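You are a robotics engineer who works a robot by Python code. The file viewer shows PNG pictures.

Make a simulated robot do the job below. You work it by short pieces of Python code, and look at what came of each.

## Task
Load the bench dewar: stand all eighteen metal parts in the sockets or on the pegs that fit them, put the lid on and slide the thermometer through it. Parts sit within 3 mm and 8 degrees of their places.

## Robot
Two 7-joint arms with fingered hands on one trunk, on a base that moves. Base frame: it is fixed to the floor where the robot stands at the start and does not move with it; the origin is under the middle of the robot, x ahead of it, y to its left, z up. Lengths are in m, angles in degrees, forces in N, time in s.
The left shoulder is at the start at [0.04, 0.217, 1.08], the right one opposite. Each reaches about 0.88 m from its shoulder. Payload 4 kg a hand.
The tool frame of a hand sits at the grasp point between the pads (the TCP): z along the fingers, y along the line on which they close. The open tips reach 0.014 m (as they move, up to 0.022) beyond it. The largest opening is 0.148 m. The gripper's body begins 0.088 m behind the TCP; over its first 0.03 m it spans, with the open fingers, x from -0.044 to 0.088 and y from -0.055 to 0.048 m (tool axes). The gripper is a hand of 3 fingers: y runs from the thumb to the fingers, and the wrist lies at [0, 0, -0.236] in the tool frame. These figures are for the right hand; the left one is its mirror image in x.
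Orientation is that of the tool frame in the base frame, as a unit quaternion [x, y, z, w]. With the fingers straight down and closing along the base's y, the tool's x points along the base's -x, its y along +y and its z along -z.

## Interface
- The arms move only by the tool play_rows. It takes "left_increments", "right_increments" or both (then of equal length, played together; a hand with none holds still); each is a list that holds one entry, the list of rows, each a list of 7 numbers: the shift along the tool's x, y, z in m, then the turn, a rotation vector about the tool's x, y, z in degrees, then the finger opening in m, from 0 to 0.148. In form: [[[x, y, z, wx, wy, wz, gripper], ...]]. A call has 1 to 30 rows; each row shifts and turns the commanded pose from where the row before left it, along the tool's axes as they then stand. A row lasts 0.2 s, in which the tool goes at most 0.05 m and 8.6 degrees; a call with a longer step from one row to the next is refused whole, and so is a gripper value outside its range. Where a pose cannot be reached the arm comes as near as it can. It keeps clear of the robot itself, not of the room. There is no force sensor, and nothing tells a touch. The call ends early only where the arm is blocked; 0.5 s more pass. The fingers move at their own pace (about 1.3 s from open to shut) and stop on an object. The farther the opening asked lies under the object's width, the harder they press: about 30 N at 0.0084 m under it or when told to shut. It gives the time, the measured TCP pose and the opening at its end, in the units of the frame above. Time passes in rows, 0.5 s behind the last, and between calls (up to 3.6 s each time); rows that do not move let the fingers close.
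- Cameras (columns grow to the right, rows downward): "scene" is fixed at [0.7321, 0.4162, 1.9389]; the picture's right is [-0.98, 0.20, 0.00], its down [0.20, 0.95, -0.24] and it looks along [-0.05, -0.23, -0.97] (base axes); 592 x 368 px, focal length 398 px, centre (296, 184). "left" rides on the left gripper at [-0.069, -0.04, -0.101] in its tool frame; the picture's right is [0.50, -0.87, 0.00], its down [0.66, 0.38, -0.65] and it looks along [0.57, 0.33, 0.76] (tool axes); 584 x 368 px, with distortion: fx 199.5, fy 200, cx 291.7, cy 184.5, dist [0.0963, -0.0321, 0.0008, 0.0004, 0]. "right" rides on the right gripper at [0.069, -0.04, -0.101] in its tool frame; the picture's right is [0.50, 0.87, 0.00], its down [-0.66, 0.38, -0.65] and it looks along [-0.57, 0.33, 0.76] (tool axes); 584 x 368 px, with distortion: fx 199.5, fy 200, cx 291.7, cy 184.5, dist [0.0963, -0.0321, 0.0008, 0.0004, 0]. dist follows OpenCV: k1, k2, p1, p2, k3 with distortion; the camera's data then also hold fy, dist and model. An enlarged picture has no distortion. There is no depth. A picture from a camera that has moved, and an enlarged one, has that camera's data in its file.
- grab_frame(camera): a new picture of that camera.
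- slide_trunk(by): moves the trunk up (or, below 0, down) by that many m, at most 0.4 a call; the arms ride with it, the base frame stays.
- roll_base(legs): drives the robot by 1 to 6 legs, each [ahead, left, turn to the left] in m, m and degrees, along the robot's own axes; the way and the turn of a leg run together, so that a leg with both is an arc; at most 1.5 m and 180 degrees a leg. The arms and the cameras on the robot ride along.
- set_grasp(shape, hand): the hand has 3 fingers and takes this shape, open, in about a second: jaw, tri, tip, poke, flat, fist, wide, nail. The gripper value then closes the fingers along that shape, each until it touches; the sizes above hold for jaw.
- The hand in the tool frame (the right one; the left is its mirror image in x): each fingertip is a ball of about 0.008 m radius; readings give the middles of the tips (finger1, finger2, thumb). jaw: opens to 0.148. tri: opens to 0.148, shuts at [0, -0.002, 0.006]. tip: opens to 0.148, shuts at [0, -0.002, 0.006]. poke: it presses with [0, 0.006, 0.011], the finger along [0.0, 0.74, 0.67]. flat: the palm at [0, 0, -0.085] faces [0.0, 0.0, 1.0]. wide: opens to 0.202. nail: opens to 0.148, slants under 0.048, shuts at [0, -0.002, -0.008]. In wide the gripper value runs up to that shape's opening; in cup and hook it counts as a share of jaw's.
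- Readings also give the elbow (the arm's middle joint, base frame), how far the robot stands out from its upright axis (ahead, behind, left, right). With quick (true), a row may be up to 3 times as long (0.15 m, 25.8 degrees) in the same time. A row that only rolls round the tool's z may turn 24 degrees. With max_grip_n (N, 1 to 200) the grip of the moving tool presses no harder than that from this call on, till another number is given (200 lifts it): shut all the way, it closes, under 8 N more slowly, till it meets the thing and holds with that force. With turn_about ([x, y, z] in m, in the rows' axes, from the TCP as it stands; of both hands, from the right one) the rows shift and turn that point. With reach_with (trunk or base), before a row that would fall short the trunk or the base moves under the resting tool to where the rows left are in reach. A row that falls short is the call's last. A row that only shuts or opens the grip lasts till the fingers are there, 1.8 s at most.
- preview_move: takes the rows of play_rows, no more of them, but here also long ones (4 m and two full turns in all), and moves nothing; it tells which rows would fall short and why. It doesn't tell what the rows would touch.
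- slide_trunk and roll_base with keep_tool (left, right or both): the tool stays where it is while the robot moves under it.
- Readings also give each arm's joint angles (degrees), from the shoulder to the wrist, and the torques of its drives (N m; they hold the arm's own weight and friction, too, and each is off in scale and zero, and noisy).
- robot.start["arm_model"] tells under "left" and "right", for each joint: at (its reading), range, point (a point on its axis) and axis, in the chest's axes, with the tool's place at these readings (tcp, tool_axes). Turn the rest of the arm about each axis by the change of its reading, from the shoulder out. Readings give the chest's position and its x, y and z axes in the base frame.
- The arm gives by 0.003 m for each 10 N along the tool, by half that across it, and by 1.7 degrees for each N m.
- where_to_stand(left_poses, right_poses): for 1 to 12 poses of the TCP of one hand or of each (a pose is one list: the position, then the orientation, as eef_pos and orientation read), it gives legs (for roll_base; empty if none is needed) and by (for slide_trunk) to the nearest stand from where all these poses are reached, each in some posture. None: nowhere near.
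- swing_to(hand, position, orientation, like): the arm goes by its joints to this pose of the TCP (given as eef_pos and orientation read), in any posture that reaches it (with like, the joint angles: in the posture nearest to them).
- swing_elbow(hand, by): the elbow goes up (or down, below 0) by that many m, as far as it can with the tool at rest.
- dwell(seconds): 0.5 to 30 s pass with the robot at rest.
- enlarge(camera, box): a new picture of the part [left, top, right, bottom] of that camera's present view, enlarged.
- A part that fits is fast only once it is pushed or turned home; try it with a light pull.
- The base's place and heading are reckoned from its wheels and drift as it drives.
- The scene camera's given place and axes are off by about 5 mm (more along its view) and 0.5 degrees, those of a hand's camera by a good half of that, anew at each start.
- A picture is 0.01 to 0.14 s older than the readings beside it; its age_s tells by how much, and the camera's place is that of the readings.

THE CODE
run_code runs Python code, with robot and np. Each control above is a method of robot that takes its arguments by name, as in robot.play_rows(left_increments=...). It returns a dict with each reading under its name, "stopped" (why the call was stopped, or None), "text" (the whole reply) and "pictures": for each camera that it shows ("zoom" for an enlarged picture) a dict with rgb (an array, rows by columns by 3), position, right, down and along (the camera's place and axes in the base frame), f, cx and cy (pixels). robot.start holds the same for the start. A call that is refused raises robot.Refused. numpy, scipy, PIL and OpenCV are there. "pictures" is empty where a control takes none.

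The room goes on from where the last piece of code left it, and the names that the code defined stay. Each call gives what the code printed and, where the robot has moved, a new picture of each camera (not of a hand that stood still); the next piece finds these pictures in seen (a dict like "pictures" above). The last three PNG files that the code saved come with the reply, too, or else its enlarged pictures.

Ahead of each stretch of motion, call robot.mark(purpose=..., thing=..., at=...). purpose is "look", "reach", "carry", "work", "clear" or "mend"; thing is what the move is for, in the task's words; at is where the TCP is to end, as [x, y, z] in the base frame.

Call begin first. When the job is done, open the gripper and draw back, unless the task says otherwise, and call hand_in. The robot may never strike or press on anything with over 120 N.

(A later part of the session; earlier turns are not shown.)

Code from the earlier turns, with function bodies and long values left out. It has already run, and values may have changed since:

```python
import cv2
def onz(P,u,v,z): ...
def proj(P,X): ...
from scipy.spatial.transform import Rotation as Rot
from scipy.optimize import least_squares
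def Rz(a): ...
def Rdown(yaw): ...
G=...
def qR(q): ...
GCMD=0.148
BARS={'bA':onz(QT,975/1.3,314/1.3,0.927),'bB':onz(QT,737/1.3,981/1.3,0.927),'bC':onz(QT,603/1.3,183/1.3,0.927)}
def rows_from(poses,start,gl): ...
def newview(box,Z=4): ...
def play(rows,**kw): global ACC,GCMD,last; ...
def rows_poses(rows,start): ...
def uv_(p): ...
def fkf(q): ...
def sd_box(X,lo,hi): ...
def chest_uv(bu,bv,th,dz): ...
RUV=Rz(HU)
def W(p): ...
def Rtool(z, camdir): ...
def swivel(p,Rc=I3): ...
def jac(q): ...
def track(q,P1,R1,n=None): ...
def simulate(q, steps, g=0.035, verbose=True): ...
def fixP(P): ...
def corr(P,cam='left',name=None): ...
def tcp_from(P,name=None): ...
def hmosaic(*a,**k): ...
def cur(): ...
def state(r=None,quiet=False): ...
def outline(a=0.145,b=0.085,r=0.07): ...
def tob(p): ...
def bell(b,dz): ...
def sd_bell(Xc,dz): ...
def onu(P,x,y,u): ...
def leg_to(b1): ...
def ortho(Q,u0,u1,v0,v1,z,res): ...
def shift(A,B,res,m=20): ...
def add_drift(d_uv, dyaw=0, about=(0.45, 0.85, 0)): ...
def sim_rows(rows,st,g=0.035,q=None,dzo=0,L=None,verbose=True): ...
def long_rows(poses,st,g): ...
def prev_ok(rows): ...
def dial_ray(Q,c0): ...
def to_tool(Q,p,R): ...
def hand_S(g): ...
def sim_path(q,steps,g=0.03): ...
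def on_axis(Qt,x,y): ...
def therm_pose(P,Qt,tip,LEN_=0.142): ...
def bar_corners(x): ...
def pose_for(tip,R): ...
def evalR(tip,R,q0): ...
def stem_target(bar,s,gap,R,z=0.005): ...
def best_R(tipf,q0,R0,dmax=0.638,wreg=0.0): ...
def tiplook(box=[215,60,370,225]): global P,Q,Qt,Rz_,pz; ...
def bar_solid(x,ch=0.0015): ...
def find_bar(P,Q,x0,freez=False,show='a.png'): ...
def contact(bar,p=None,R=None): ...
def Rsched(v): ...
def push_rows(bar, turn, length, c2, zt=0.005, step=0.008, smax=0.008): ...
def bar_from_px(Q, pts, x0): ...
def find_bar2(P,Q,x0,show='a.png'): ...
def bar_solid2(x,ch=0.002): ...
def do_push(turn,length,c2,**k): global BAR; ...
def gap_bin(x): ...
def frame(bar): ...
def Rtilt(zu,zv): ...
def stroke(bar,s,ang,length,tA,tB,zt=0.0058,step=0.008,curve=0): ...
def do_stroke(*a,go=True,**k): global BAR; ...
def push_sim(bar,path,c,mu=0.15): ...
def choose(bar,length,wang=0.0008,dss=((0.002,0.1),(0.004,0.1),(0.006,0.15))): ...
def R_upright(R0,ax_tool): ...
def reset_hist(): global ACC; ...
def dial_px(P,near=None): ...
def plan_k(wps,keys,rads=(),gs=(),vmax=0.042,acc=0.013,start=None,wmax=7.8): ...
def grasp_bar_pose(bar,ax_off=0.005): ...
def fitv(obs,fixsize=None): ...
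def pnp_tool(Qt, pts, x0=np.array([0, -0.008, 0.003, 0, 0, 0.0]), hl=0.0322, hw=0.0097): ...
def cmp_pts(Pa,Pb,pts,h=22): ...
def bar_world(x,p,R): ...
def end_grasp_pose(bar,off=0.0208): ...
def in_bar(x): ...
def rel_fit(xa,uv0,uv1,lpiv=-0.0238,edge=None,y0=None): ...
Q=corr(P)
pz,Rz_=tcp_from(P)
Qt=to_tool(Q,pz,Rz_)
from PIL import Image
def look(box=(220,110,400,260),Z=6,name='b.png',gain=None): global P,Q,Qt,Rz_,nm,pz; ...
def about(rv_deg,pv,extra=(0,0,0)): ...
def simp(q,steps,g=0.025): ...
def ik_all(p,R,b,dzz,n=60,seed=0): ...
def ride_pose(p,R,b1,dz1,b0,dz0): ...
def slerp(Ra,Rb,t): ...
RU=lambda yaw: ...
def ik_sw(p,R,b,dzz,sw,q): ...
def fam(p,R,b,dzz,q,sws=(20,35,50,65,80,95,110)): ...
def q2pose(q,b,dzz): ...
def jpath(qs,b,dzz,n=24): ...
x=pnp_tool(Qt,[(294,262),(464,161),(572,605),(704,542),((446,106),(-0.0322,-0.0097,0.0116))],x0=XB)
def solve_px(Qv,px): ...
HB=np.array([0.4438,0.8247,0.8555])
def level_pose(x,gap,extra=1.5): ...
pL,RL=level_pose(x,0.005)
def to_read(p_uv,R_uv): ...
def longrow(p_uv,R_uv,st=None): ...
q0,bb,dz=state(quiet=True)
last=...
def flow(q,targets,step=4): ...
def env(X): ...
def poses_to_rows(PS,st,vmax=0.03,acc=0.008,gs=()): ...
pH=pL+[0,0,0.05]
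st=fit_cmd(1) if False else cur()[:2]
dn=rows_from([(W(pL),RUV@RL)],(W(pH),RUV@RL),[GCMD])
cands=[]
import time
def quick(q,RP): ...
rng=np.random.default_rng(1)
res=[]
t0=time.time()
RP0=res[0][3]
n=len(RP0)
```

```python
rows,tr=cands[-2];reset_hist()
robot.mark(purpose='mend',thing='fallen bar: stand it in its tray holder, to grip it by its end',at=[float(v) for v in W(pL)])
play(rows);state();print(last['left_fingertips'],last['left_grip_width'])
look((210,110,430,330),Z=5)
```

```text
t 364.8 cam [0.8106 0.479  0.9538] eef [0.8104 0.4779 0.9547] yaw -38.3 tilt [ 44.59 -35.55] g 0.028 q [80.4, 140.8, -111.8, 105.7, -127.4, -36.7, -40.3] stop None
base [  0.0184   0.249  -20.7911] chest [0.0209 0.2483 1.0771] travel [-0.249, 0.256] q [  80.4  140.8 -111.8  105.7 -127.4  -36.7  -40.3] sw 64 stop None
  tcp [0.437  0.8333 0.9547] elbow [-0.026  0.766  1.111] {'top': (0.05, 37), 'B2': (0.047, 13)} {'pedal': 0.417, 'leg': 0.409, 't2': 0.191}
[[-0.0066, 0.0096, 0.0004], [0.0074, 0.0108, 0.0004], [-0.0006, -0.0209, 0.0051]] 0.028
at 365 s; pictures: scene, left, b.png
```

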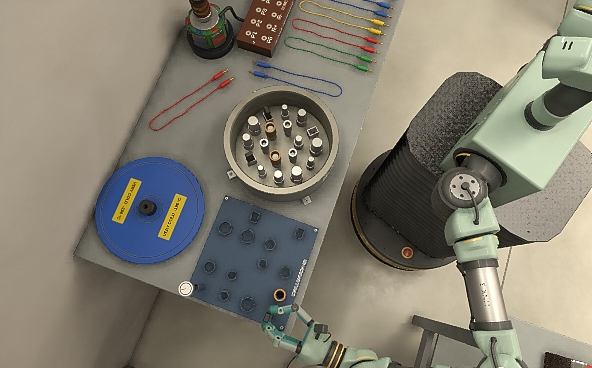

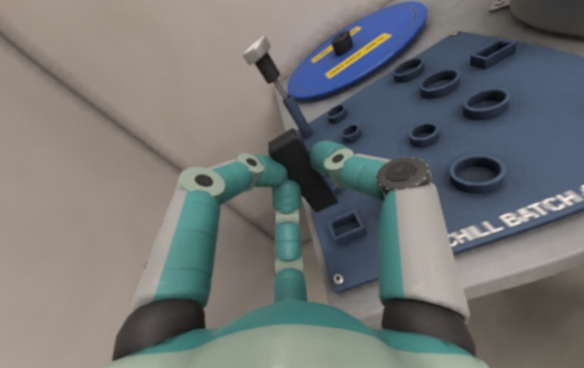

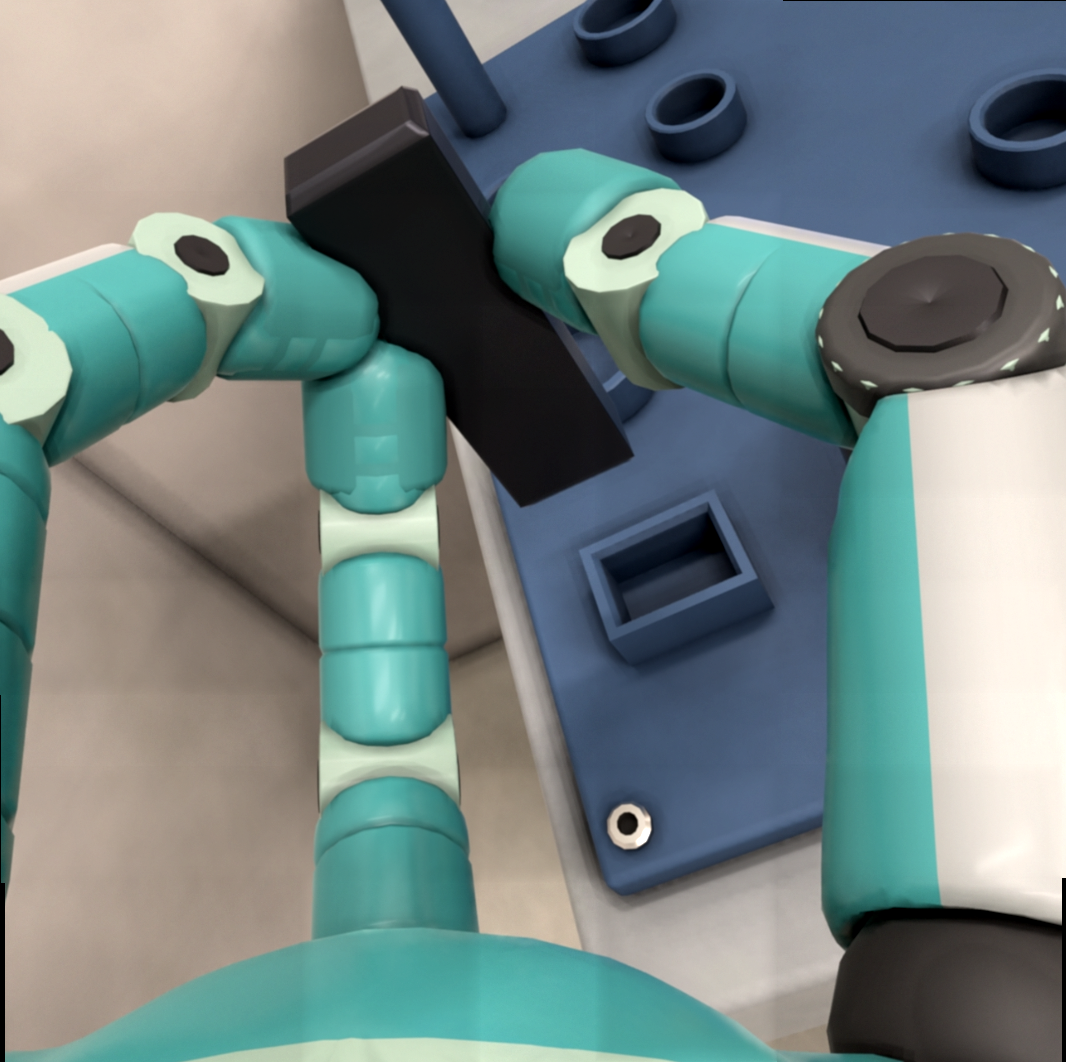

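```python
x=pnp_tool(Qt,[(288,217),(429,134),(523,506),(633,455),((415,90),(-0.0322,-0.0097,0.0116))],x0=x);in_bar(x)
hp=[((580,551),(1,1,0)),((713,490),(1,-1,0)),((757,578),(-1,-1,0)),((611,642),(-1,1,0)),((774,607),(-1,-1,1)),((631,664),(-1,1,1))]
def fh(y,fz=1):
    return np.r_[np.concatenate([proj(Q,W(y[:3]+Rz(y[3])@np.array([m[0]*y[4]/2,m[1]*y[5]/2,-m[2]*y[6]])))[0]-p for p,m in hp]),(y[2]-0.8666)/0.001*fz,(y[4]-0.0208)/0.0005,(y[5]-0.029)/0.0005]
s=least_squares(fh,[0.4438,0.8247,0.8666,0,0.0208,0.029,0.011],x_scale=[.001,.001,.001,1,.001,.001,.001]);print(np.round(s.x,4),np.round(s.fun,1));yh=s.x
print([np.round(uv_(onz(Q,*p,yh[2]))-yh[:3],4)[:2].tolist() for p in [(601,560),(706,510),(739,573),(622,627)]])
Rb=Rot.from_rotvec(x[3:]).as_matrix();Rw=RUV.T@Rz_@Rb;foot=uv_(pz+Rz_@(x[:3]+Rb@[0.035,0,0.0058]));print('foot',foot,'bar axes',np.round(Rw,3))
print('screw',uv_(onz(Q,629,825,0.857)),'tray corner',uv_(onz(Q,622,893,0.847)))
# projected prediction of bar's bottom-edge corners when lowered
for d in (0,0.02,0.04,0.05):
    X=np.array([x[:3]+Rb@[0.0335,j*0.0099,0] for j in(1,-1)])@Rz_.T+pz+[0,0,-d];print(d,np.round(proj(Q,X)))
```

```text
top face centre mm [ 8.2 -6.9  3.2] rot deg [-6.1 -3.  -0.4] rms 0.7
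axis in tool [ 0.999 -0.004  0.053] pitch 3.0 roll -6.1
tips in bar axes (mm; z from top face) [[-15.0, 16.6, -0.2], [-1.0, 17.9, -0.9], [-8.6, -14.2, 0.9]]
lowest z 0.9103497033059536
[ 0.4467  0.8253  0.8669 -0.253   0.0212  0.0291  0.0112] [-0.1 -0.   0.5  0.2  0.1  0.6 -0.3 -0.9 -0.8 -1.   0.6  1.2  0.3  0.7  0.2]
[[0.0067, 0.0112], [0.0071, -0.0116], [-0.0081, -0.012], [-0.0087, 0.0118]]
foot [0.4424 0.8269 0.9101] bar axes [[-0.044  0.011  0.999]
 [-0.003  1.    -0.012]
 [-0.999 -0.004 -0.044]]
screw [0.4081 0.8497 0.857 ] tray corner [0.4015 0.8572 0.847 ]
0 [[524. 512.]
 [638. 458.]]
0.02 [[573. 570.]
 [680. 523.]]
0.04 [[615. 621.]
 [716. 578.]]
0.05 [[634. 643.]
 [732. 603.]]
at 365 s; pictures: none, as the robot has not moved
```

```python
def scene_zoom(c_uv,w=98,h=60):
    Ps=robot.grab_frame(camera='scene')['pictures']['scene'];c=proj(corr(Ps,'scene'),W(c_uv))[0];x0=int(np.clip(c[0]-w/2,0,592-w));y0=int(np.clip(c[1]-h/2,0,368-h))
    r=robot.enlarge(camera='scene',box=[x0,y0,x0+w,y0+h]);Z_=r['pictures']['zoom'];return corr(Z_,'scene')
Qs=scene_zoom((0.444,0.825,0.92));print(Qs['rgb'].shape,Qs['f'])
def mark_img(Qs,Xs,s=2,name='a.png',gamma=0.7):
    im=cv2.resize((255*(Qs['rgb']/255.)**gamma).astype(np.uint8),None,fx=s,fy=s,interpolation=cv2.INTER_CUBIC)
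    for X,col in Xs:
        for p in proj(Qs,X): cv2.circle(im,(int(round((p[0]+0.5)*s)),int(round((p[1]+0.5)*s))),2,col,-1)
    Image.fromarray(im).save(name)
top=np.array([x[:3]+Rb@[-0.034,j*0.0097,k] for j in(1,-1) for k in (0,0.0116)])@Rz_.T+pz
hol=np.array([W(HB+[i*0.0105,j*0.0145,0.0111]) for i in(1,-1) for j in(1,-1)])
mark_img(Qs,[(top,(255,0,0)),(hol,(0,255,0)),(np.array([W([0.5079,0.8247,0.8666]),W([0.4435,0.717,0.8666]),W([0.5074,0.7168,0.8666]),[G['B2x'],G['B2y'],G['zB']]]),(255,255,0))])
```

```text
(368, 592, 3) 2403.8
at 365 s; pictures: a.png
```

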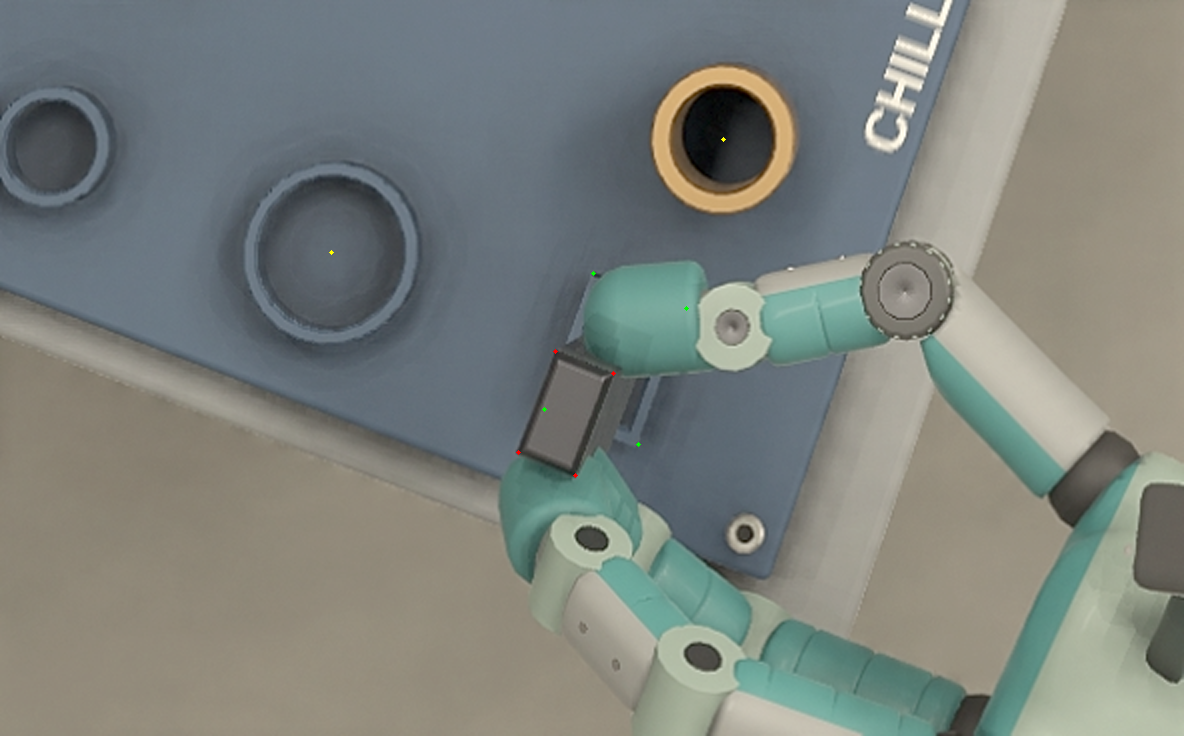

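```python
p0,Ra=(pz+cur()[0])/2,Rz_
d=W([0.0027,-0.0019,-0.0405])
poses=[(p0+np.r_[d[:2]*fx,d[2]*fz],Ra) for fx,fz in [(0.15,0.06),(0.45,0.22),(0.75,0.45),(0.95,0.68),(1,0.87),(1,0.97),(1,1)]]
rows=rows_from(poses,(p0,Ra),[GCMD]*7);assert prev_ok(rows)
play(rows);state()
look((210,110,430,330),Z=5)
Qs=scene_zoom((0.444,0.825,0.92))
top=np.array([x[:3]+Rb@[-0.034,j*0.0097,k] for j in(1,-1) for k in (0,0.0116)])@Rz_.T+pz
mark_img(Qs,[(top,(255,0,0)),(hol,(0,255,0))])
```

```text
t 366.7 cam [0.8136 0.4748 0.9121] eef [0.8119 0.4745 0.9142] yaw -38.2 tilt [ 44.62 -35.52] g 0.028 q [86.2, 138.9, -118.4, 103.3, -127.4, -37.4, -44.4] stop None
base [  0.0184   0.249  -20.7911] chest [0.0208 0.2483 1.0771] travel [-0.249, 0.256] q [  86.2  138.9 -118.4  103.3 -127.4  -37.4  -44.4] sw 65 stop None
  tcp [0.44   0.8312 0.9142] elbow [-0.018  0.773  1.08 ] {'top': (0.01, 37), 'rail': (0.05, 37), 'leg': (0.05, 37), 'B2': (0.009, 17)} {'pedal': 0.417, 'leg': 0.409, 't2': 0.191}
at 367 s; pictures: scene, left, b.png, a.png
```

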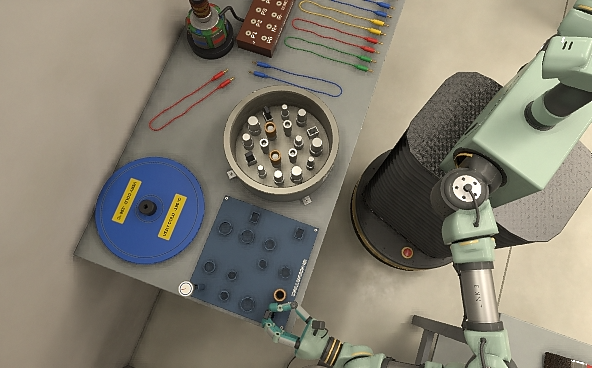

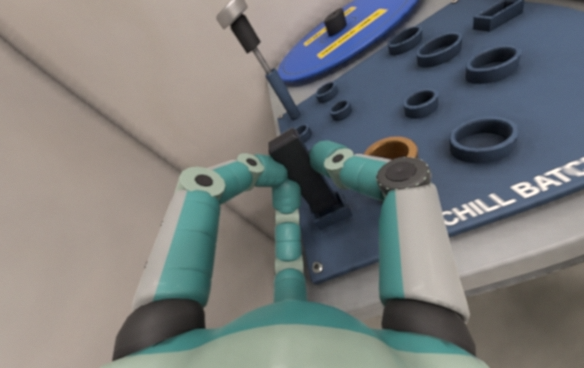

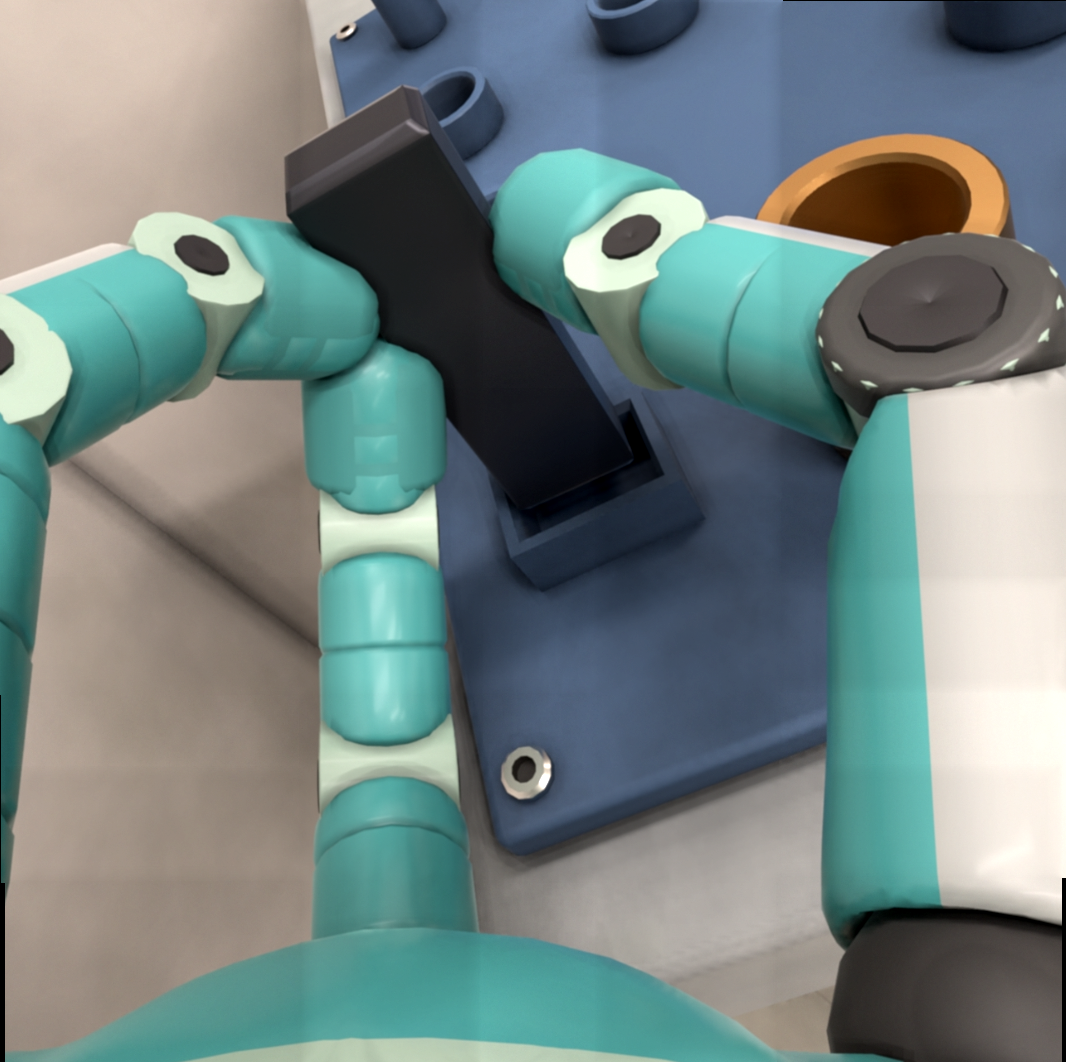

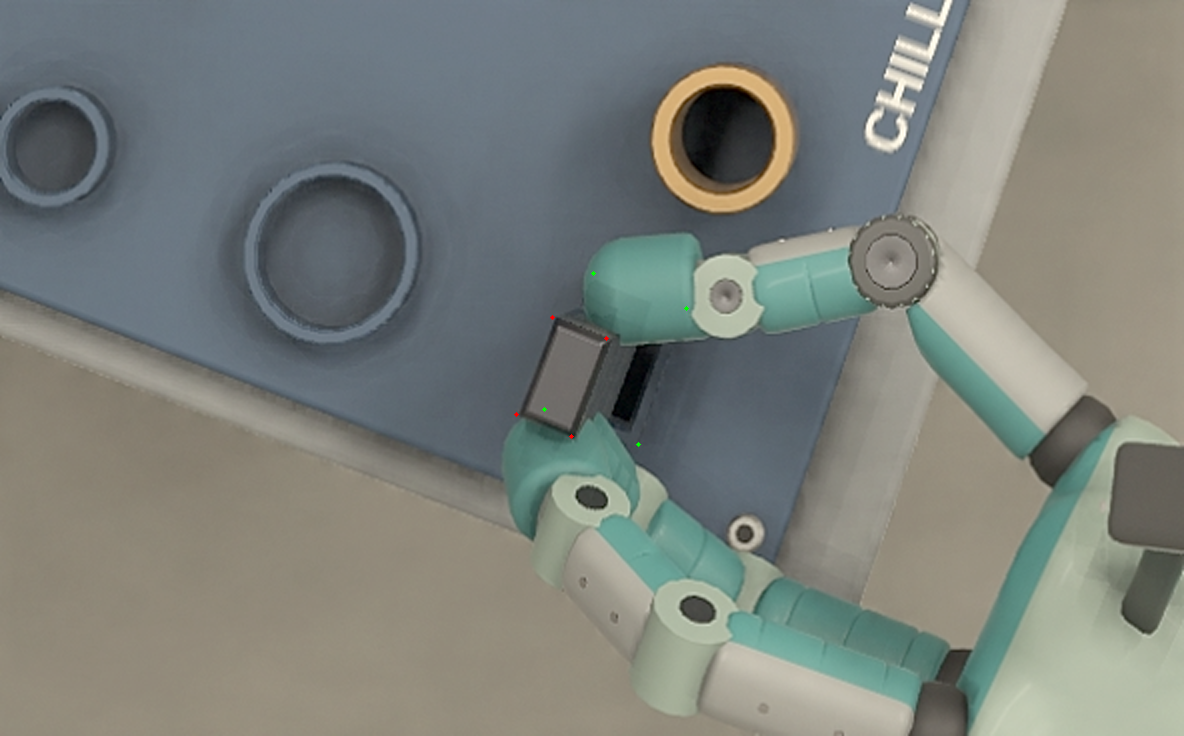

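```python
o=ortho(Qs,0.424,0.464,0.805,0.845,0.868,0.00005);a=o.astype(float);a=np.clip((a/160.)**0.8*255,0,255).astype(np.uint8)
for u in np.arange(0.425,0.464,0.005): cv2.line(a,(int((u-0.424)/0.00005),0),(int((u-0.424)/0.00005),12),(255,0,0),1)
for v in np.arange(0.81,0.845,0.005): cv2.line(a,(0,int((0.845-v)/0.00005)),(12,int((0.845-v)/0.00005)),(255,0,0),1)
Image.fromarray(a).save('a.png')
hp=[((631,395),(1,-1,0)),((679,470),(-1,-1,0)),((512,557),(-1,1,0)),((704,519),(-1,-1,1)),((541,591),(-1,1,1))]
hp=hp[1:]+[((639,389),(1,-1,0))]
s=least_squares(fh,yh,x_scale=[.001,.001,.001,1,.001,.001,.001]);print(np.round(s.x,4),np.round(s.fun,1))
foot=uv_(pz+Rz_@(x[:3]+Rb@[0.035,0,0.0058]));print('foot',foot)
```

```text
[0.4479 0.8255 0.8663 0.7936 0.0195 0.0295 0.0129] [ 0.6  4.  -1.9 -1.8  1.1 -2.8  1.8  0.8 -1.7 -0.5 -0.3 -2.6  1. ]
foot [0.4472 0.8249 0.8685]
at 367 s; pictures: a.png
```

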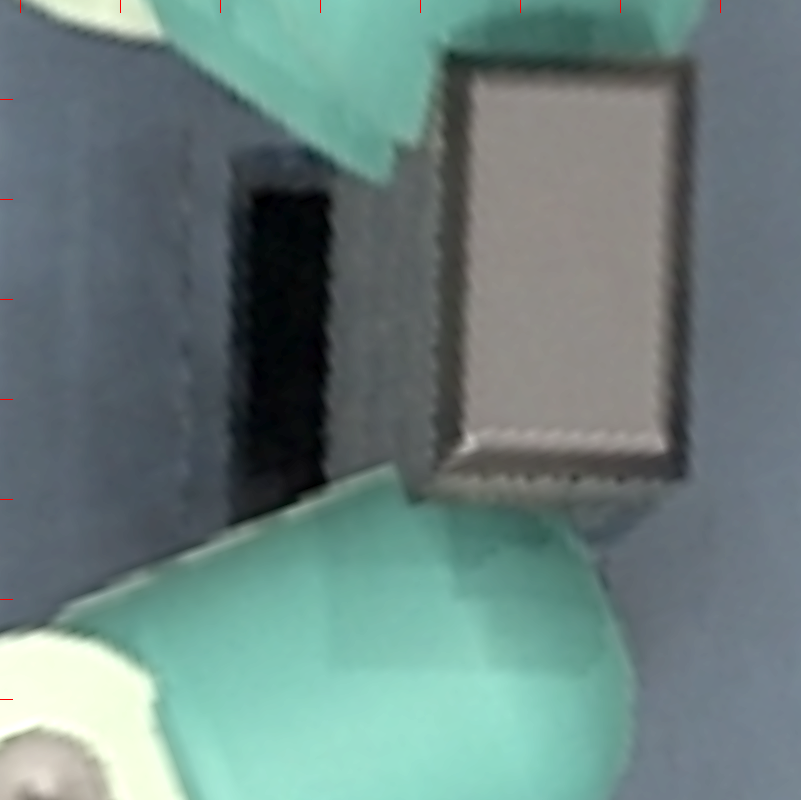

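```python
p0,Ra=(pz+cur()[0])/2,Rz_
d=W([-0.0027,-0.0008,-0.0085])
poses=[(p0+np.r_[d[:2]*fx,d[2]*fz],Ra) for fx,fz in [(0.7,0.03),(1,0.15),(1,0.55),(1,0.88),(1,1)]]
rows=rows_from(poses,(p0,Ra),[GCMD]*5)
play(rows);print(last['left_fingertips'])
look((210,110,430,330),Z=5)
Qs=scene_zoom((0.444,0.825,0.92));mark_img(Qs,[(hol,(0,255,0))])
```

```text
t 368.0 cam [0.8106 0.4761 0.9042] eef [0.8084 0.4741 0.9055] yaw -38.4 tilt [ 44.57 -35.57] g 0.028 q [87.3, 139.0, -120.1, 102.9, -127.5, -38.0, -45.2] stop None
[[-0.0066, 0.0096, 0.0004], [0.0074, 0.0108, 0.0004], [-0.0006, -0.0209, 0.0051]]
at 368 s; pictures: scene, left, b.png, a.png
```

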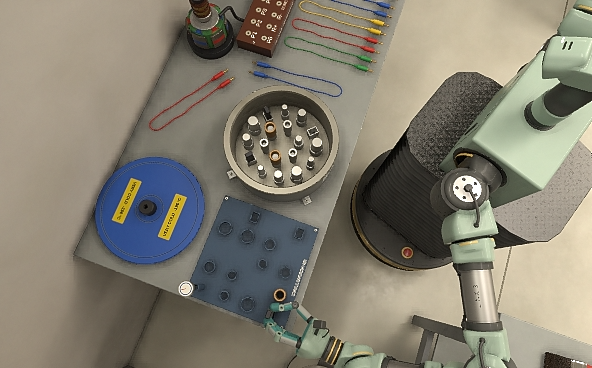

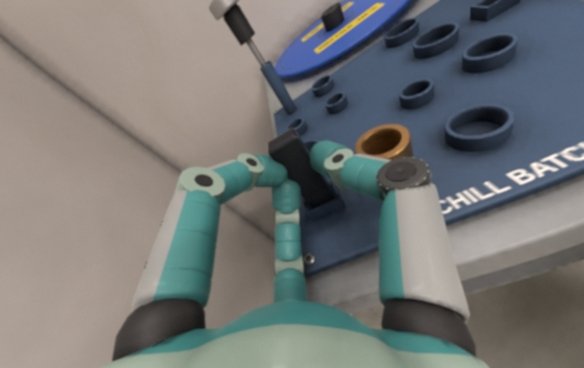

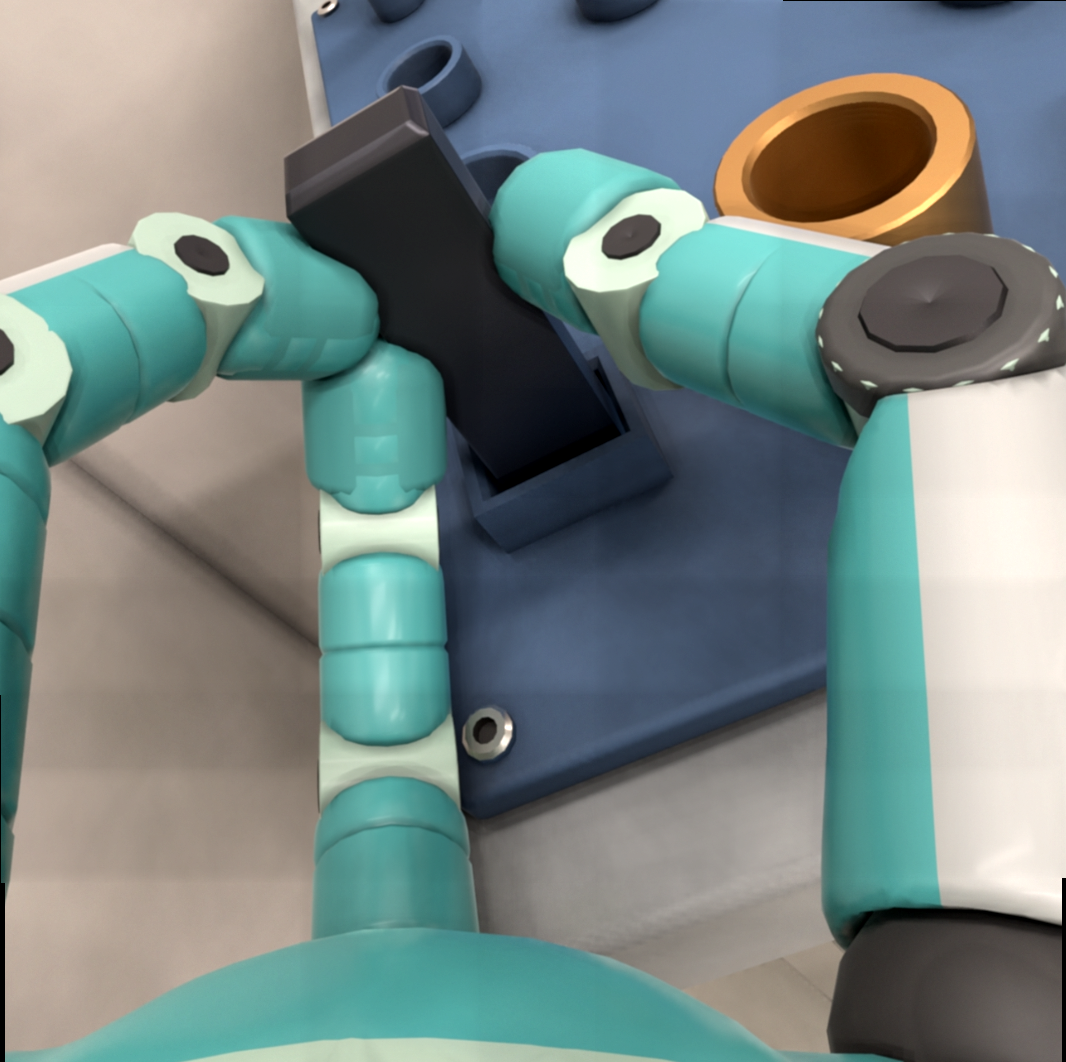

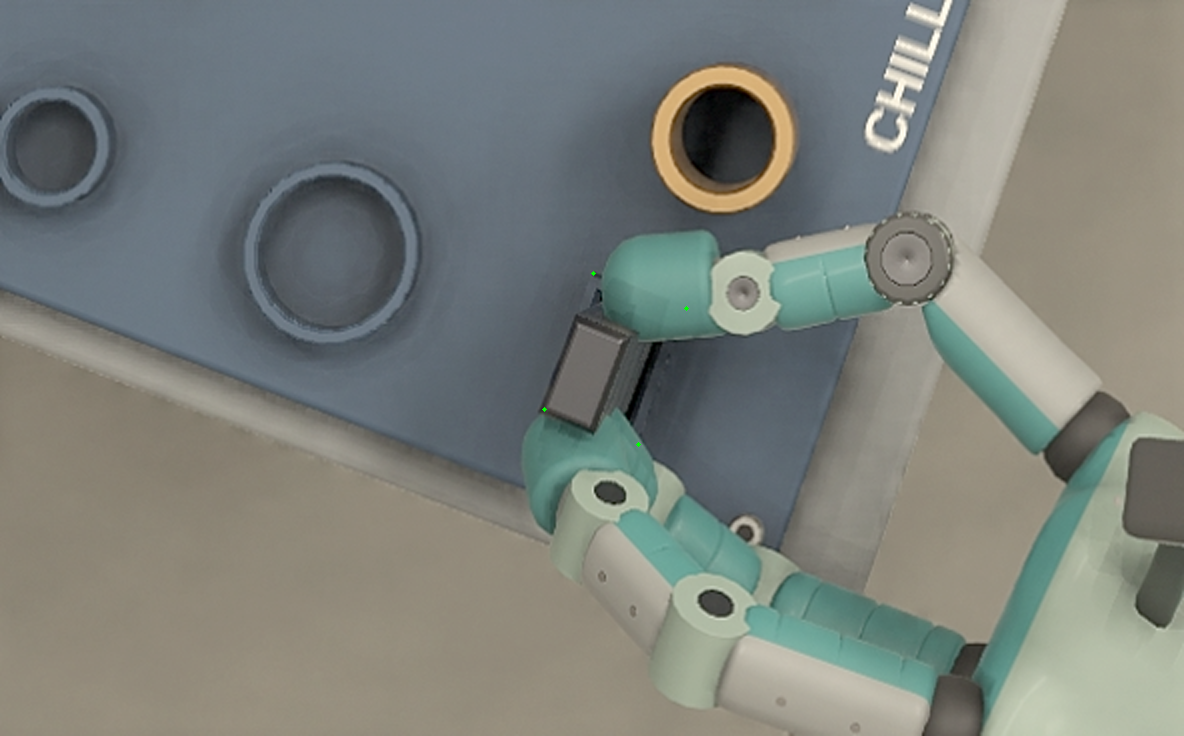

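```python
robot.mark(purpose='mend',thing='fallen bar: let it stand in the holder',at=[float(v) for v in cur()[0]])
e=Rz_.T@W([0,0.0015,0.005])
play([[0,0,0,0,0,0,0.036],[float(v) for v in e*0.5]+[0,0,0,0.044],[float(v) for v in e*0.5]+[0,0,0,0.044]]);print(last['left_fingertips'])
look((210,110,430,330),Z=5)
Qs=scene_zoom((0.444,0.825,0.92));top=np.array([W(HB+[i*0.006,j*0.01,0.069]) for i in(1,-1) for j in(1,-1)]);mark_img(Qs,[(hol,(0,255,0)),(top,(255,0,0))])
```

```text
t 369.8 cam [0.8097 0.4773 0.9091] eef [0.8098 0.4752 0.9099] yaw -38.6 tilt [ 44.48 -35.68] g 0.0444 q [86.4, 139.0, -119.2, 103.1, -127.3, -38.0, -44.7] stop None
[[-0.0265, 0.0148, 0.0053], [0.0302, 0.0155, 0.006], [0.0002, -0.0297, 0.006]]
at 370 s; pictures: scene, left, b.png, a.png
```

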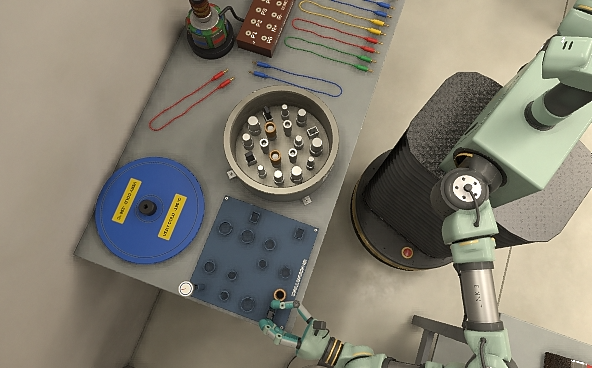

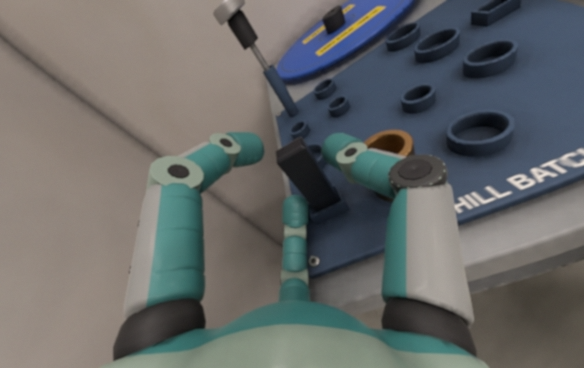

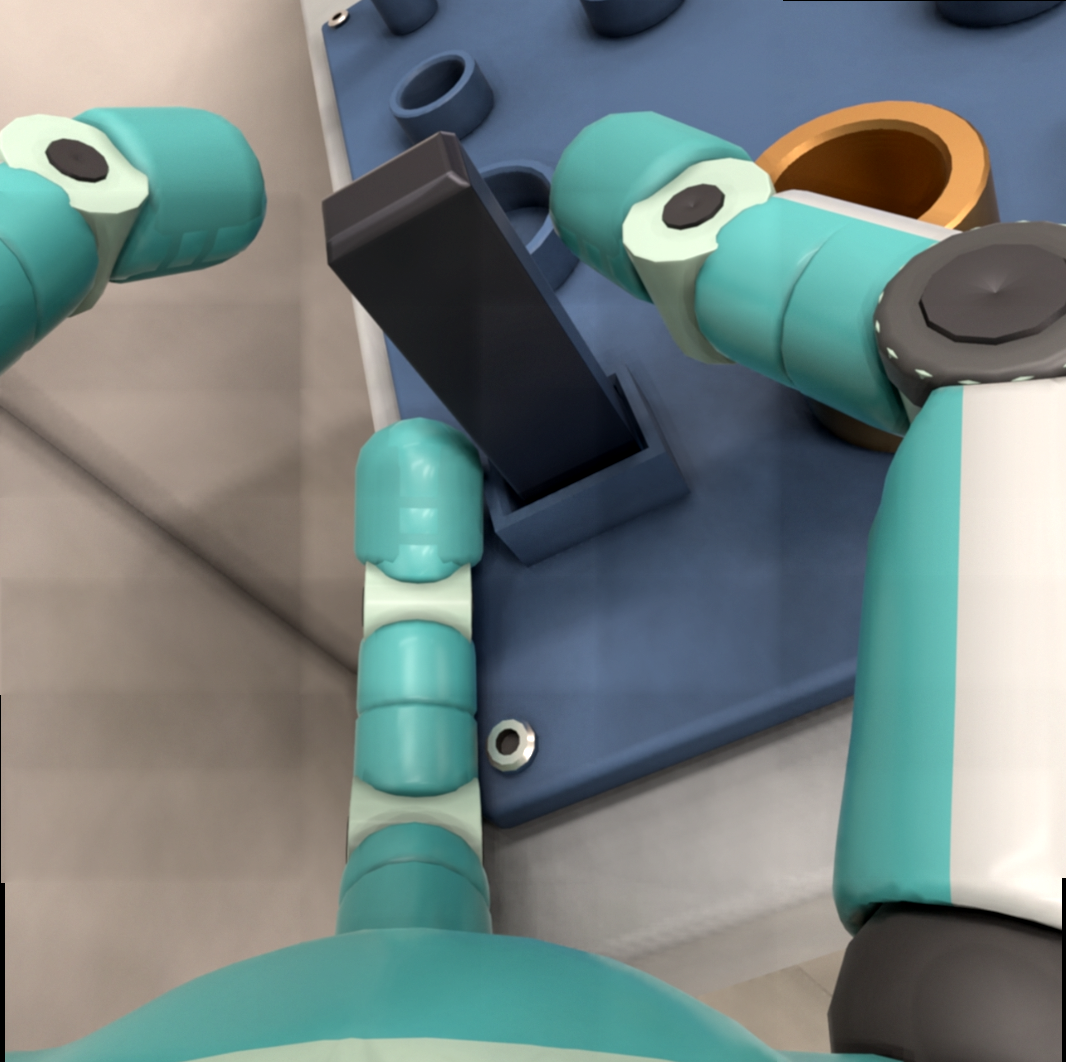

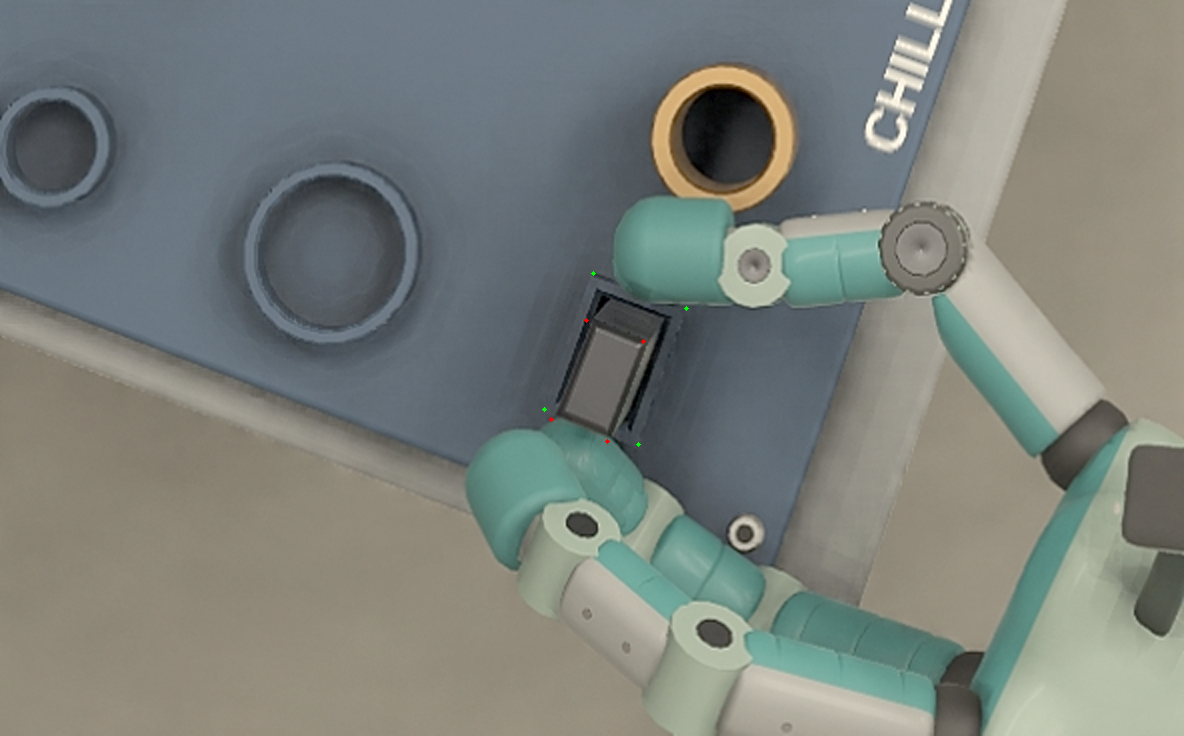

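```python
q0,bb,dz=state(quiet=True);st=(pz+cur()[0])/2,Rz_;pu,Ru=uv_(st[0]),RUV.T@st[1]
BT=np.array([0.4440,0.8240,0.9255])
_env3=env
def env(X):
    e=_env3(X);e['bar']=sd_box(X,BT+[-0.006,-0.01,-0.07],BT+[0.006,0.01,0]);return e
pick=BT+[0,0.0095,-0.005];RPk=RU(28.2);hov=pick+[0,0,0.045]
up1=[(pu+[-0.004,0.001,0.03],Ru),(pu+[-0.004,0.001,0.06],Ru)]
q1=quick(q0.copy(),up1)[-1];print(np.round(q1))
rng=np.random.default_rng(2);res=[];t0=time.time()
while time.time()-t0<50:
    qm=np.array([rng.uniform(20,100),rng.uniform(110,145),rng.uniform(-110,-30),rng.uniform(80,120),rng.uniform(-140,-70),rng.uniform(30,80),rng.uniform(-80,-20)])
    F=flow(q1.copy(),[qm],step=5)
    if F[-1][5]<25 or F[:,1].max()>143: continue
    PS=[q2pose(q,bb,dz) for q in F[4::4]];X=np.array([p for p,_ in PS])
    dth=np.linalg.norm(X-[0.637,0.825,1.0],axis=1).min()
    if dth<0.11 or X[:,2].min()<0.98: continue
    RP=PS+[(hov+[0,0,0.03],slerp(PS[-1][1],RPk,0.8)),(hov,RPk)];Qs=quick(q1.copy(),RP)
    if Qs[-1][5]<30 or Qs[:,1].max()>144: continue
    X=np.array([up1[-1][0]]+[p for p,_ in RP]);Lp=np.linalg.norm(np.diff(X,axis=0),axis=1).sum();Rr=Rot.from_matrix([Ru]+[R for _,R in RP]);ang=np.degrees((Rr[1:]*Rr[:-1].inv()).magnitude()).sum()
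    res.append((Lp+ang*0.004,dth,qm,RP,ang,Qs[-1]))
res.sort(key=lambda a:a[0]);print(len(res))
for r in res[:6]:
    RP=r[3];n=len(RP)
    ok=[int(quick(q1.copy(),[(p+np.array(o)*np.sin(np.pi*(i+1)/n),R) for i,(p,R) in enumerate(RP)])[-1][5]) for o in [(-0.02,0,0),(0.02,0,0),(0,0.02,0),(0,-0.02,0),(0,0,0.02),(0,0,-0.02)]]
    print(round(r[0],2),round(r[1],2),round(r[4]),np.round(r[5]),round(swivel(fkf(r[5])[2])),ok,np.round([p for p,_ in RP],2).tolist())
print('direct');Qs=quick(q1.copy(),[(up1[-1][0]+(hov-up1[-1][0])*t+[0,0,0.04*np.sin(np.pi*t)],slerp(Ru,RPk,t)) for t in np.linspace(0.1,1,10)]);print(np.round(Qs),[round(swivel(fkf(q)[2])) for q in Qs])
```

```text
[  78.  141. -110.  106. -126.  -37.  -40.]
79
0.67 0.16 117 [ 19. 127. -53.  84. -73.  83. -70.] 47 [79, 86, -64, 90, 79, 87] [[0.46, 0.87, 1.0], [0.47, 0.88, 1.02], [0.48, 0.88, 1.03], [0.48, 0.85, 1.03], [0.44, 0.83, 1.0], [0.44, 0.83, 0.97]]
0.7 0.15 116 [ 19. 128. -53.  84. -73.  83. -70.] 47 [79, 86, -64, 89, -64, 87] [[0.46, 0.86, 0.99], [0.47, 0.88, 1.01], [0.48, 0.87, 1.01], [0.48, 0.84, 1.0], [0.48, 0.8, 0.99], [0.44, 0.83, 1.0], [0.44, 0.83, 0.97]]
0.7 0.19 111 [ 25. 125. -51.  84. -82.  89. -68.] 55 [86, 91, 83, 93, 85, 93] [[0.45, 0.87, 0.99], [0.46, 0.89, 1.0], [0.46, 0.91, 1.02], [0.44, 0.92, 1.04], [0.44, 0.83, 1.0], [0.44, 0.83, 0.97]]
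0.73 0.17 117 [ 22. 126. -52.  84. -78.  87. -69.] 52 [83, 89, 79, 92, 82, 90] [[0.46, 0.86, 1.0], [0.48, 0.88, 1.03], [0.48, 0.88, 1.05], [0.48, 0.87, 1.07], [0.44, 0.83, 1.0], [0.44, 0.83, 0.97]]
0.74 0.2 111 [ 20. 127. -53.  84. -74.  84. -70.] 48 [81, 86, 77, 89, 79, 88] [[0.45, 0.88, 0.99], [0.45, 0.92, 1.01], [0.44, 0.96, 1.03], [0.44, 0.83, 1.0], [0.44, 0.83, 0.97]]
0.77 0.19 117 [ 22. 126. -52.  84. -78.  86. -69.] 51 [84, 87, 81, 90, 81, 90] [[0.45, 0.87, 0.98], [0.47, 0.9, 1.0], [0.47, 0.92, 1.01], [0.48, 0.93, 1.03], [0.47, 0.94, 1.06], [0.44, 0.83, 1.0], [0.44, 0.83, 0.97]]
direct
[[  70.  143. -103.  112. -123.  -25.  -39.]
 [  60.  144.  -96.  116. -120.  -16.  -35.]
 [  48.  146.  -90.  118. -116.  -12.  -27.]
 [  32.  146.  -85.  117. -116.  -14.  -12.]
 [  20.  146.  -82.  115. -129.  -17.   15.]
 [  12.  146.  -78.  111. -153.  -21.   51.]
 [   5.  146.  -75.  106. -163.  -29.   75.]
 [  -3.  146.  -73.  100. -163.  -40.   89.]
 [ -11.  146.  -71.   93. -160.  -52.  100.]
 [ -18.  143.  -70.   84. -156.  -65.  111.]] [61, 57, 49, 36, 25, 19, 14, 7, 0, -6]
at 370 s; pictures: none, as the robot has not moved
```

```python
RP=up1+res[2][3];a=RP[-3];RP=RP[:-2]+[((a[0]+hov)/2+[0,0,0.02],slerp(a[1],RPk,0.5)),(hov+[0,0.008,0.022],slerp(a[1],RPk,0.92)),(hov,RPk)]
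rows,tr=poses_to_rows(RP,st,vmax=0.032,acc=0.009,gs=[(0.45,0.028)]);print(len(rows))
RQ=[(uv_(p),RUV.T@R) for p,R,_ in rows_poses(rows,st)[3::4]];m=len(RQ)
print(robot.preview_move(left_increments=[rows])['text'][:22],[int(quick(q0.copy(),[(p+np.array(o)*np.sin(np.pi*(i+1)/m),R) for i,(p,R) in enumerate(RQ)])[-1][5]) for o in [(-0.015,0,0),(0.015,0,0),(0,0.015,0),(0,-0.015,0),(0,0,0.015),(0,0,-0.015)]])
sim_rows(rows,st,0.044)
Qs_=quick(q0.copy(),RQ)
for a,q,r in list(zip(RQ,Qs_,rows))[::2]: print(np.round(a[0],3),np.round(a[1][:,2],2),np.round(q),r[6],round(np.linalg.norm(r[3:6]),1))
```

```text
20
every row is in reach
 [87, 92, 86, 93, 86, 93]
sim q [ 26. 124. -51.  84. -83.  90. -68.] sw 56 elbow [0.182 0.754 1.254] err 0.0000 {'top': (0.002, 37, 0), 'rail': (0.044, 37, 0), 'leg': (0.044, 37, 0), 'B2': (0.003, 13, 0), 'bar': (0.002, 27, 0)}
[0.436 0.832 0.916] [ 0.99 -0.12 -0.1 ] [  85.  139. -118.  103. -127.  -38.  -44.] 0.044 0.0
[0.433 0.833 0.954] [ 0.99 -0.12 -0.1 ] [  80.  141. -112.  106. -127.  -37.  -41.] 0.044 0.0
[0.453 0.866 0.987] [ 0.98  0.06 -0.17] [  77.  141. -102.  109. -122.  -18.  -46.] 0.044 7.1
[0.461 0.898 1.009] [ 0.92  0.25 -0.3 ] [  80.  141.  -91.  111. -123.   11.  -51.] 0.028 7.4
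[0.449 0.919 1.032] [ 0.81  0.4  -0.43] [  76.  140.  -81.  113. -128.   33.  -45.] 0.028 7.3
[0.443 0.901 1.031] [ 0.68  0.39 -0.62] [  62.  140.  -72.  112. -116.   44.  -46.] 0.028 7.4
[0.444 0.883 1.022] [ 0.51  0.33 -0.79] [  52.  137.  -64.  107. -102.   57.  -53.] 0.028 7.4
[0.444 0.865 1.009] [ 0.33  0.23 -0.92] [ 42. 133. -58. 100. -93.  70. -59.] 0.028 7.4
[0.444 0.847 0.991] [ 0.13  0.1  -0.99] [ 32. 129. -53.  90. -86.  83. -65.] 0.028 7.4
[0.444 0.835 0.97 ] [ 0.02  0.01 -1.  ] [ 27. 125. -51.  85. -83.  89. -68.] 0.028 2.6
at 370 s; pictures: scene
```

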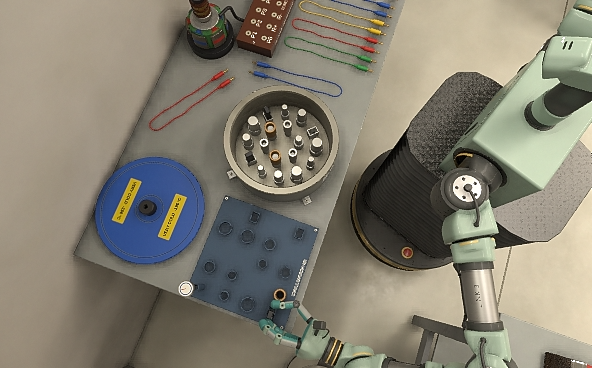

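```python
robot.mark(purpose='reach',thing='bar in its tray holder',at=[float(v) for v in W(pick)])
play(rows);state()
nm,P=newview([200,40,400,230],Z=5);Q=corr(P);pz,Rz_=tcp_from(P)
top=np.array([W(BT+[i*0.0059,j*0.0099,-0.0015]) for i in(1,-1) for j in(1,-1)])
mark_img(Q,[(top,(255,0,0)),(hol,(0,255,0))],s=1)
print(BARS)
```

```text
t 374.5 cam [0.8182 0.4742 0.9679] eef [0.8177 0.4748 0.9667] yaw 28.2 tilt [-0.62 -0.42] g 0.0292 q [25.1, 125.3, -52.1, 84.3, -80.5, 88.8, -69.1] stop None
base [  0.0184   0.249  -20.7911] chest [0.0215 0.248  1.0798] travel [-0.249, 0.256] q [ 25.1 125.3 -52.1  84.3 -80.5  88.8 -69.1] sw 54 stop None
  tcp [0.4448 0.8345 0.9667] elbow [0.182 0.75  1.262] {'B2': (0.057, 27), 'bar': (0.032, 12)} {'pedal': 0.417, 'leg': 0.409, 't2': 0.191}
{'bA': array([0.6973, 0.2842, 0.9261]), 'bB': array([0.812 , 0.4675, 0.9261]), 'bC': array([0.806 , 0.2166, 0.9261])}
at 375 s; pictures: scene, left, a.png
```

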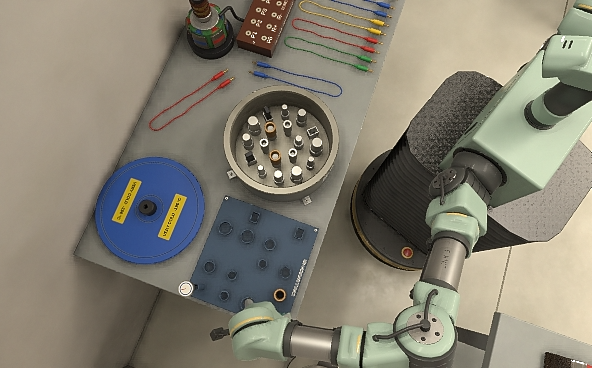

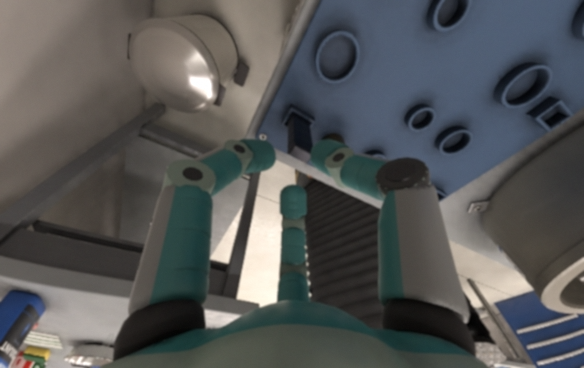

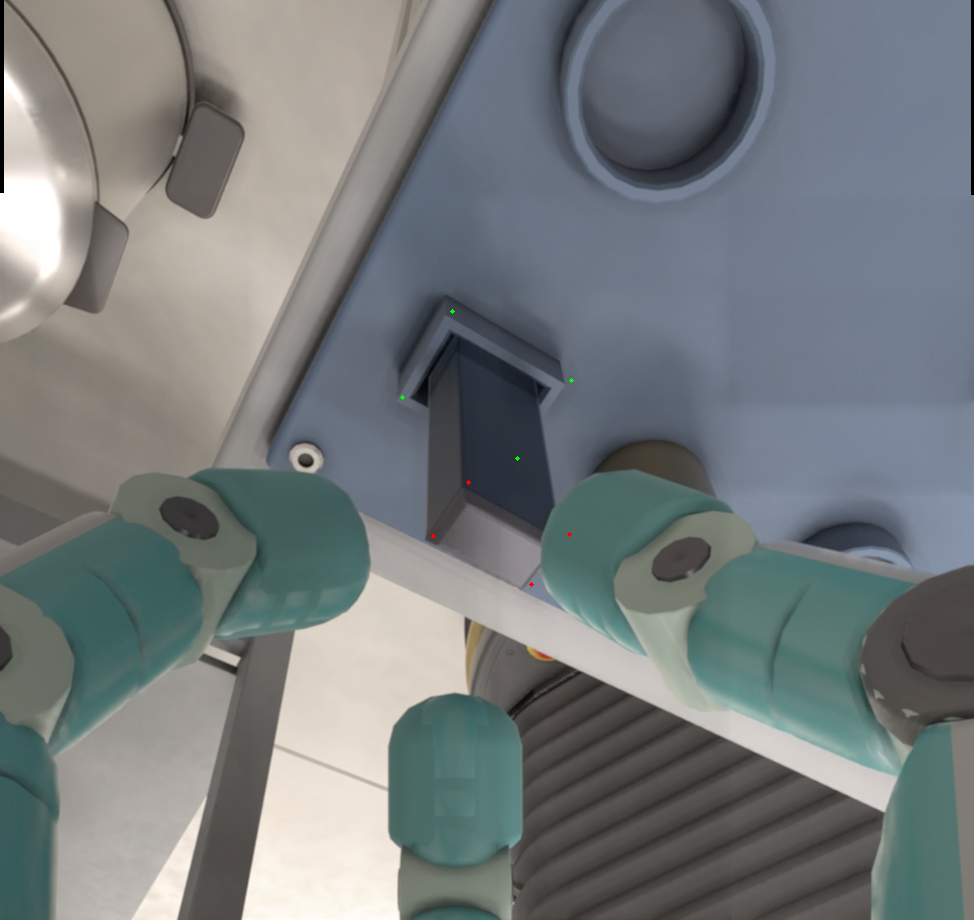

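```python
bp=[((462,487),(1,1,0.0015,0)),((426,538),(-1,1,0.0015,0)),((522,587),(-1,-1,0,0.0012))]
def fb(y): return np.r_[np.concatenate([proj(Q,W(np.r_[y[:2],0.9261]+Rz(y[2])@np.array([m[0]*(0.0059-m[3]),m[1]*(0.0099-m[3]),-m[2]])))[0]-p for p,m in bp])]
s=least_squares(fb,[0.444,0.824,0],x_scale=[.001,.001,1]);print(s.x,np.round(s.fun,1));yb=s.x
print([np.round(uv_(onz(Q,*p,0.8666)),4) for p in [(447,309),(565,382),(397,398)]])
c=np.r_[yb[:2],0.9261];T=W(c+Rz(yb[2])@np.array([0,0.0095,-0.005]));Rg=Rdown(28.2+yb[2]);d=T-pz
print(d,yb[2])
poses=[(pz+np.r_[d[:2]*a,d[2]*b],slerp(Rz_,Rg,a)) for a,b in [(0.6,0.1),(1,0.33),(1,0.62),(1,0.85),(1,0.97),(1,1)]]
assert np.linalg.norm(d[:2])<0.004 and abs(yb[2])<6
play(rows_from(poses,(pz,Rz_),[GCMD]*6))
nm,P=newview([220,90,380,250],Z=6);Q=corr(P);pz,Rz_=tcp_from(P)
top=np.array([W(c+Rz(yb[2])@np.array([i*0.0059,j*0.0099,-0.0015])) for i in(1,-1) for j in(1,-1)])
mark_img(Q,[(top,(255,0,0))],s=1)
```

```text
[ 0.4428  0.8246 -1.4572] [ 0.7 -0.9 -0.3  1.4 -0.4 -0.4]
[array([0.4542, 0.8401, 0.8666]), array([0.4533, 0.8109, 0.8666]), array([0.4325, 0.84  , 0.8666])]
[-0.0021  0.0012 -0.0468] -1.4572239254404247
t 376.2 cam [0.8164 0.4756 0.921 ] eef [0.8164 0.4759 0.9184] yaw 26.8 tilt [0.4 0.3] g 0.0292 q [28.2, 122.5, -57.6, 88.5, -82.3, 80.8, -64.2] stop None
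at 376 s; pictures: scene, left, a.png
```

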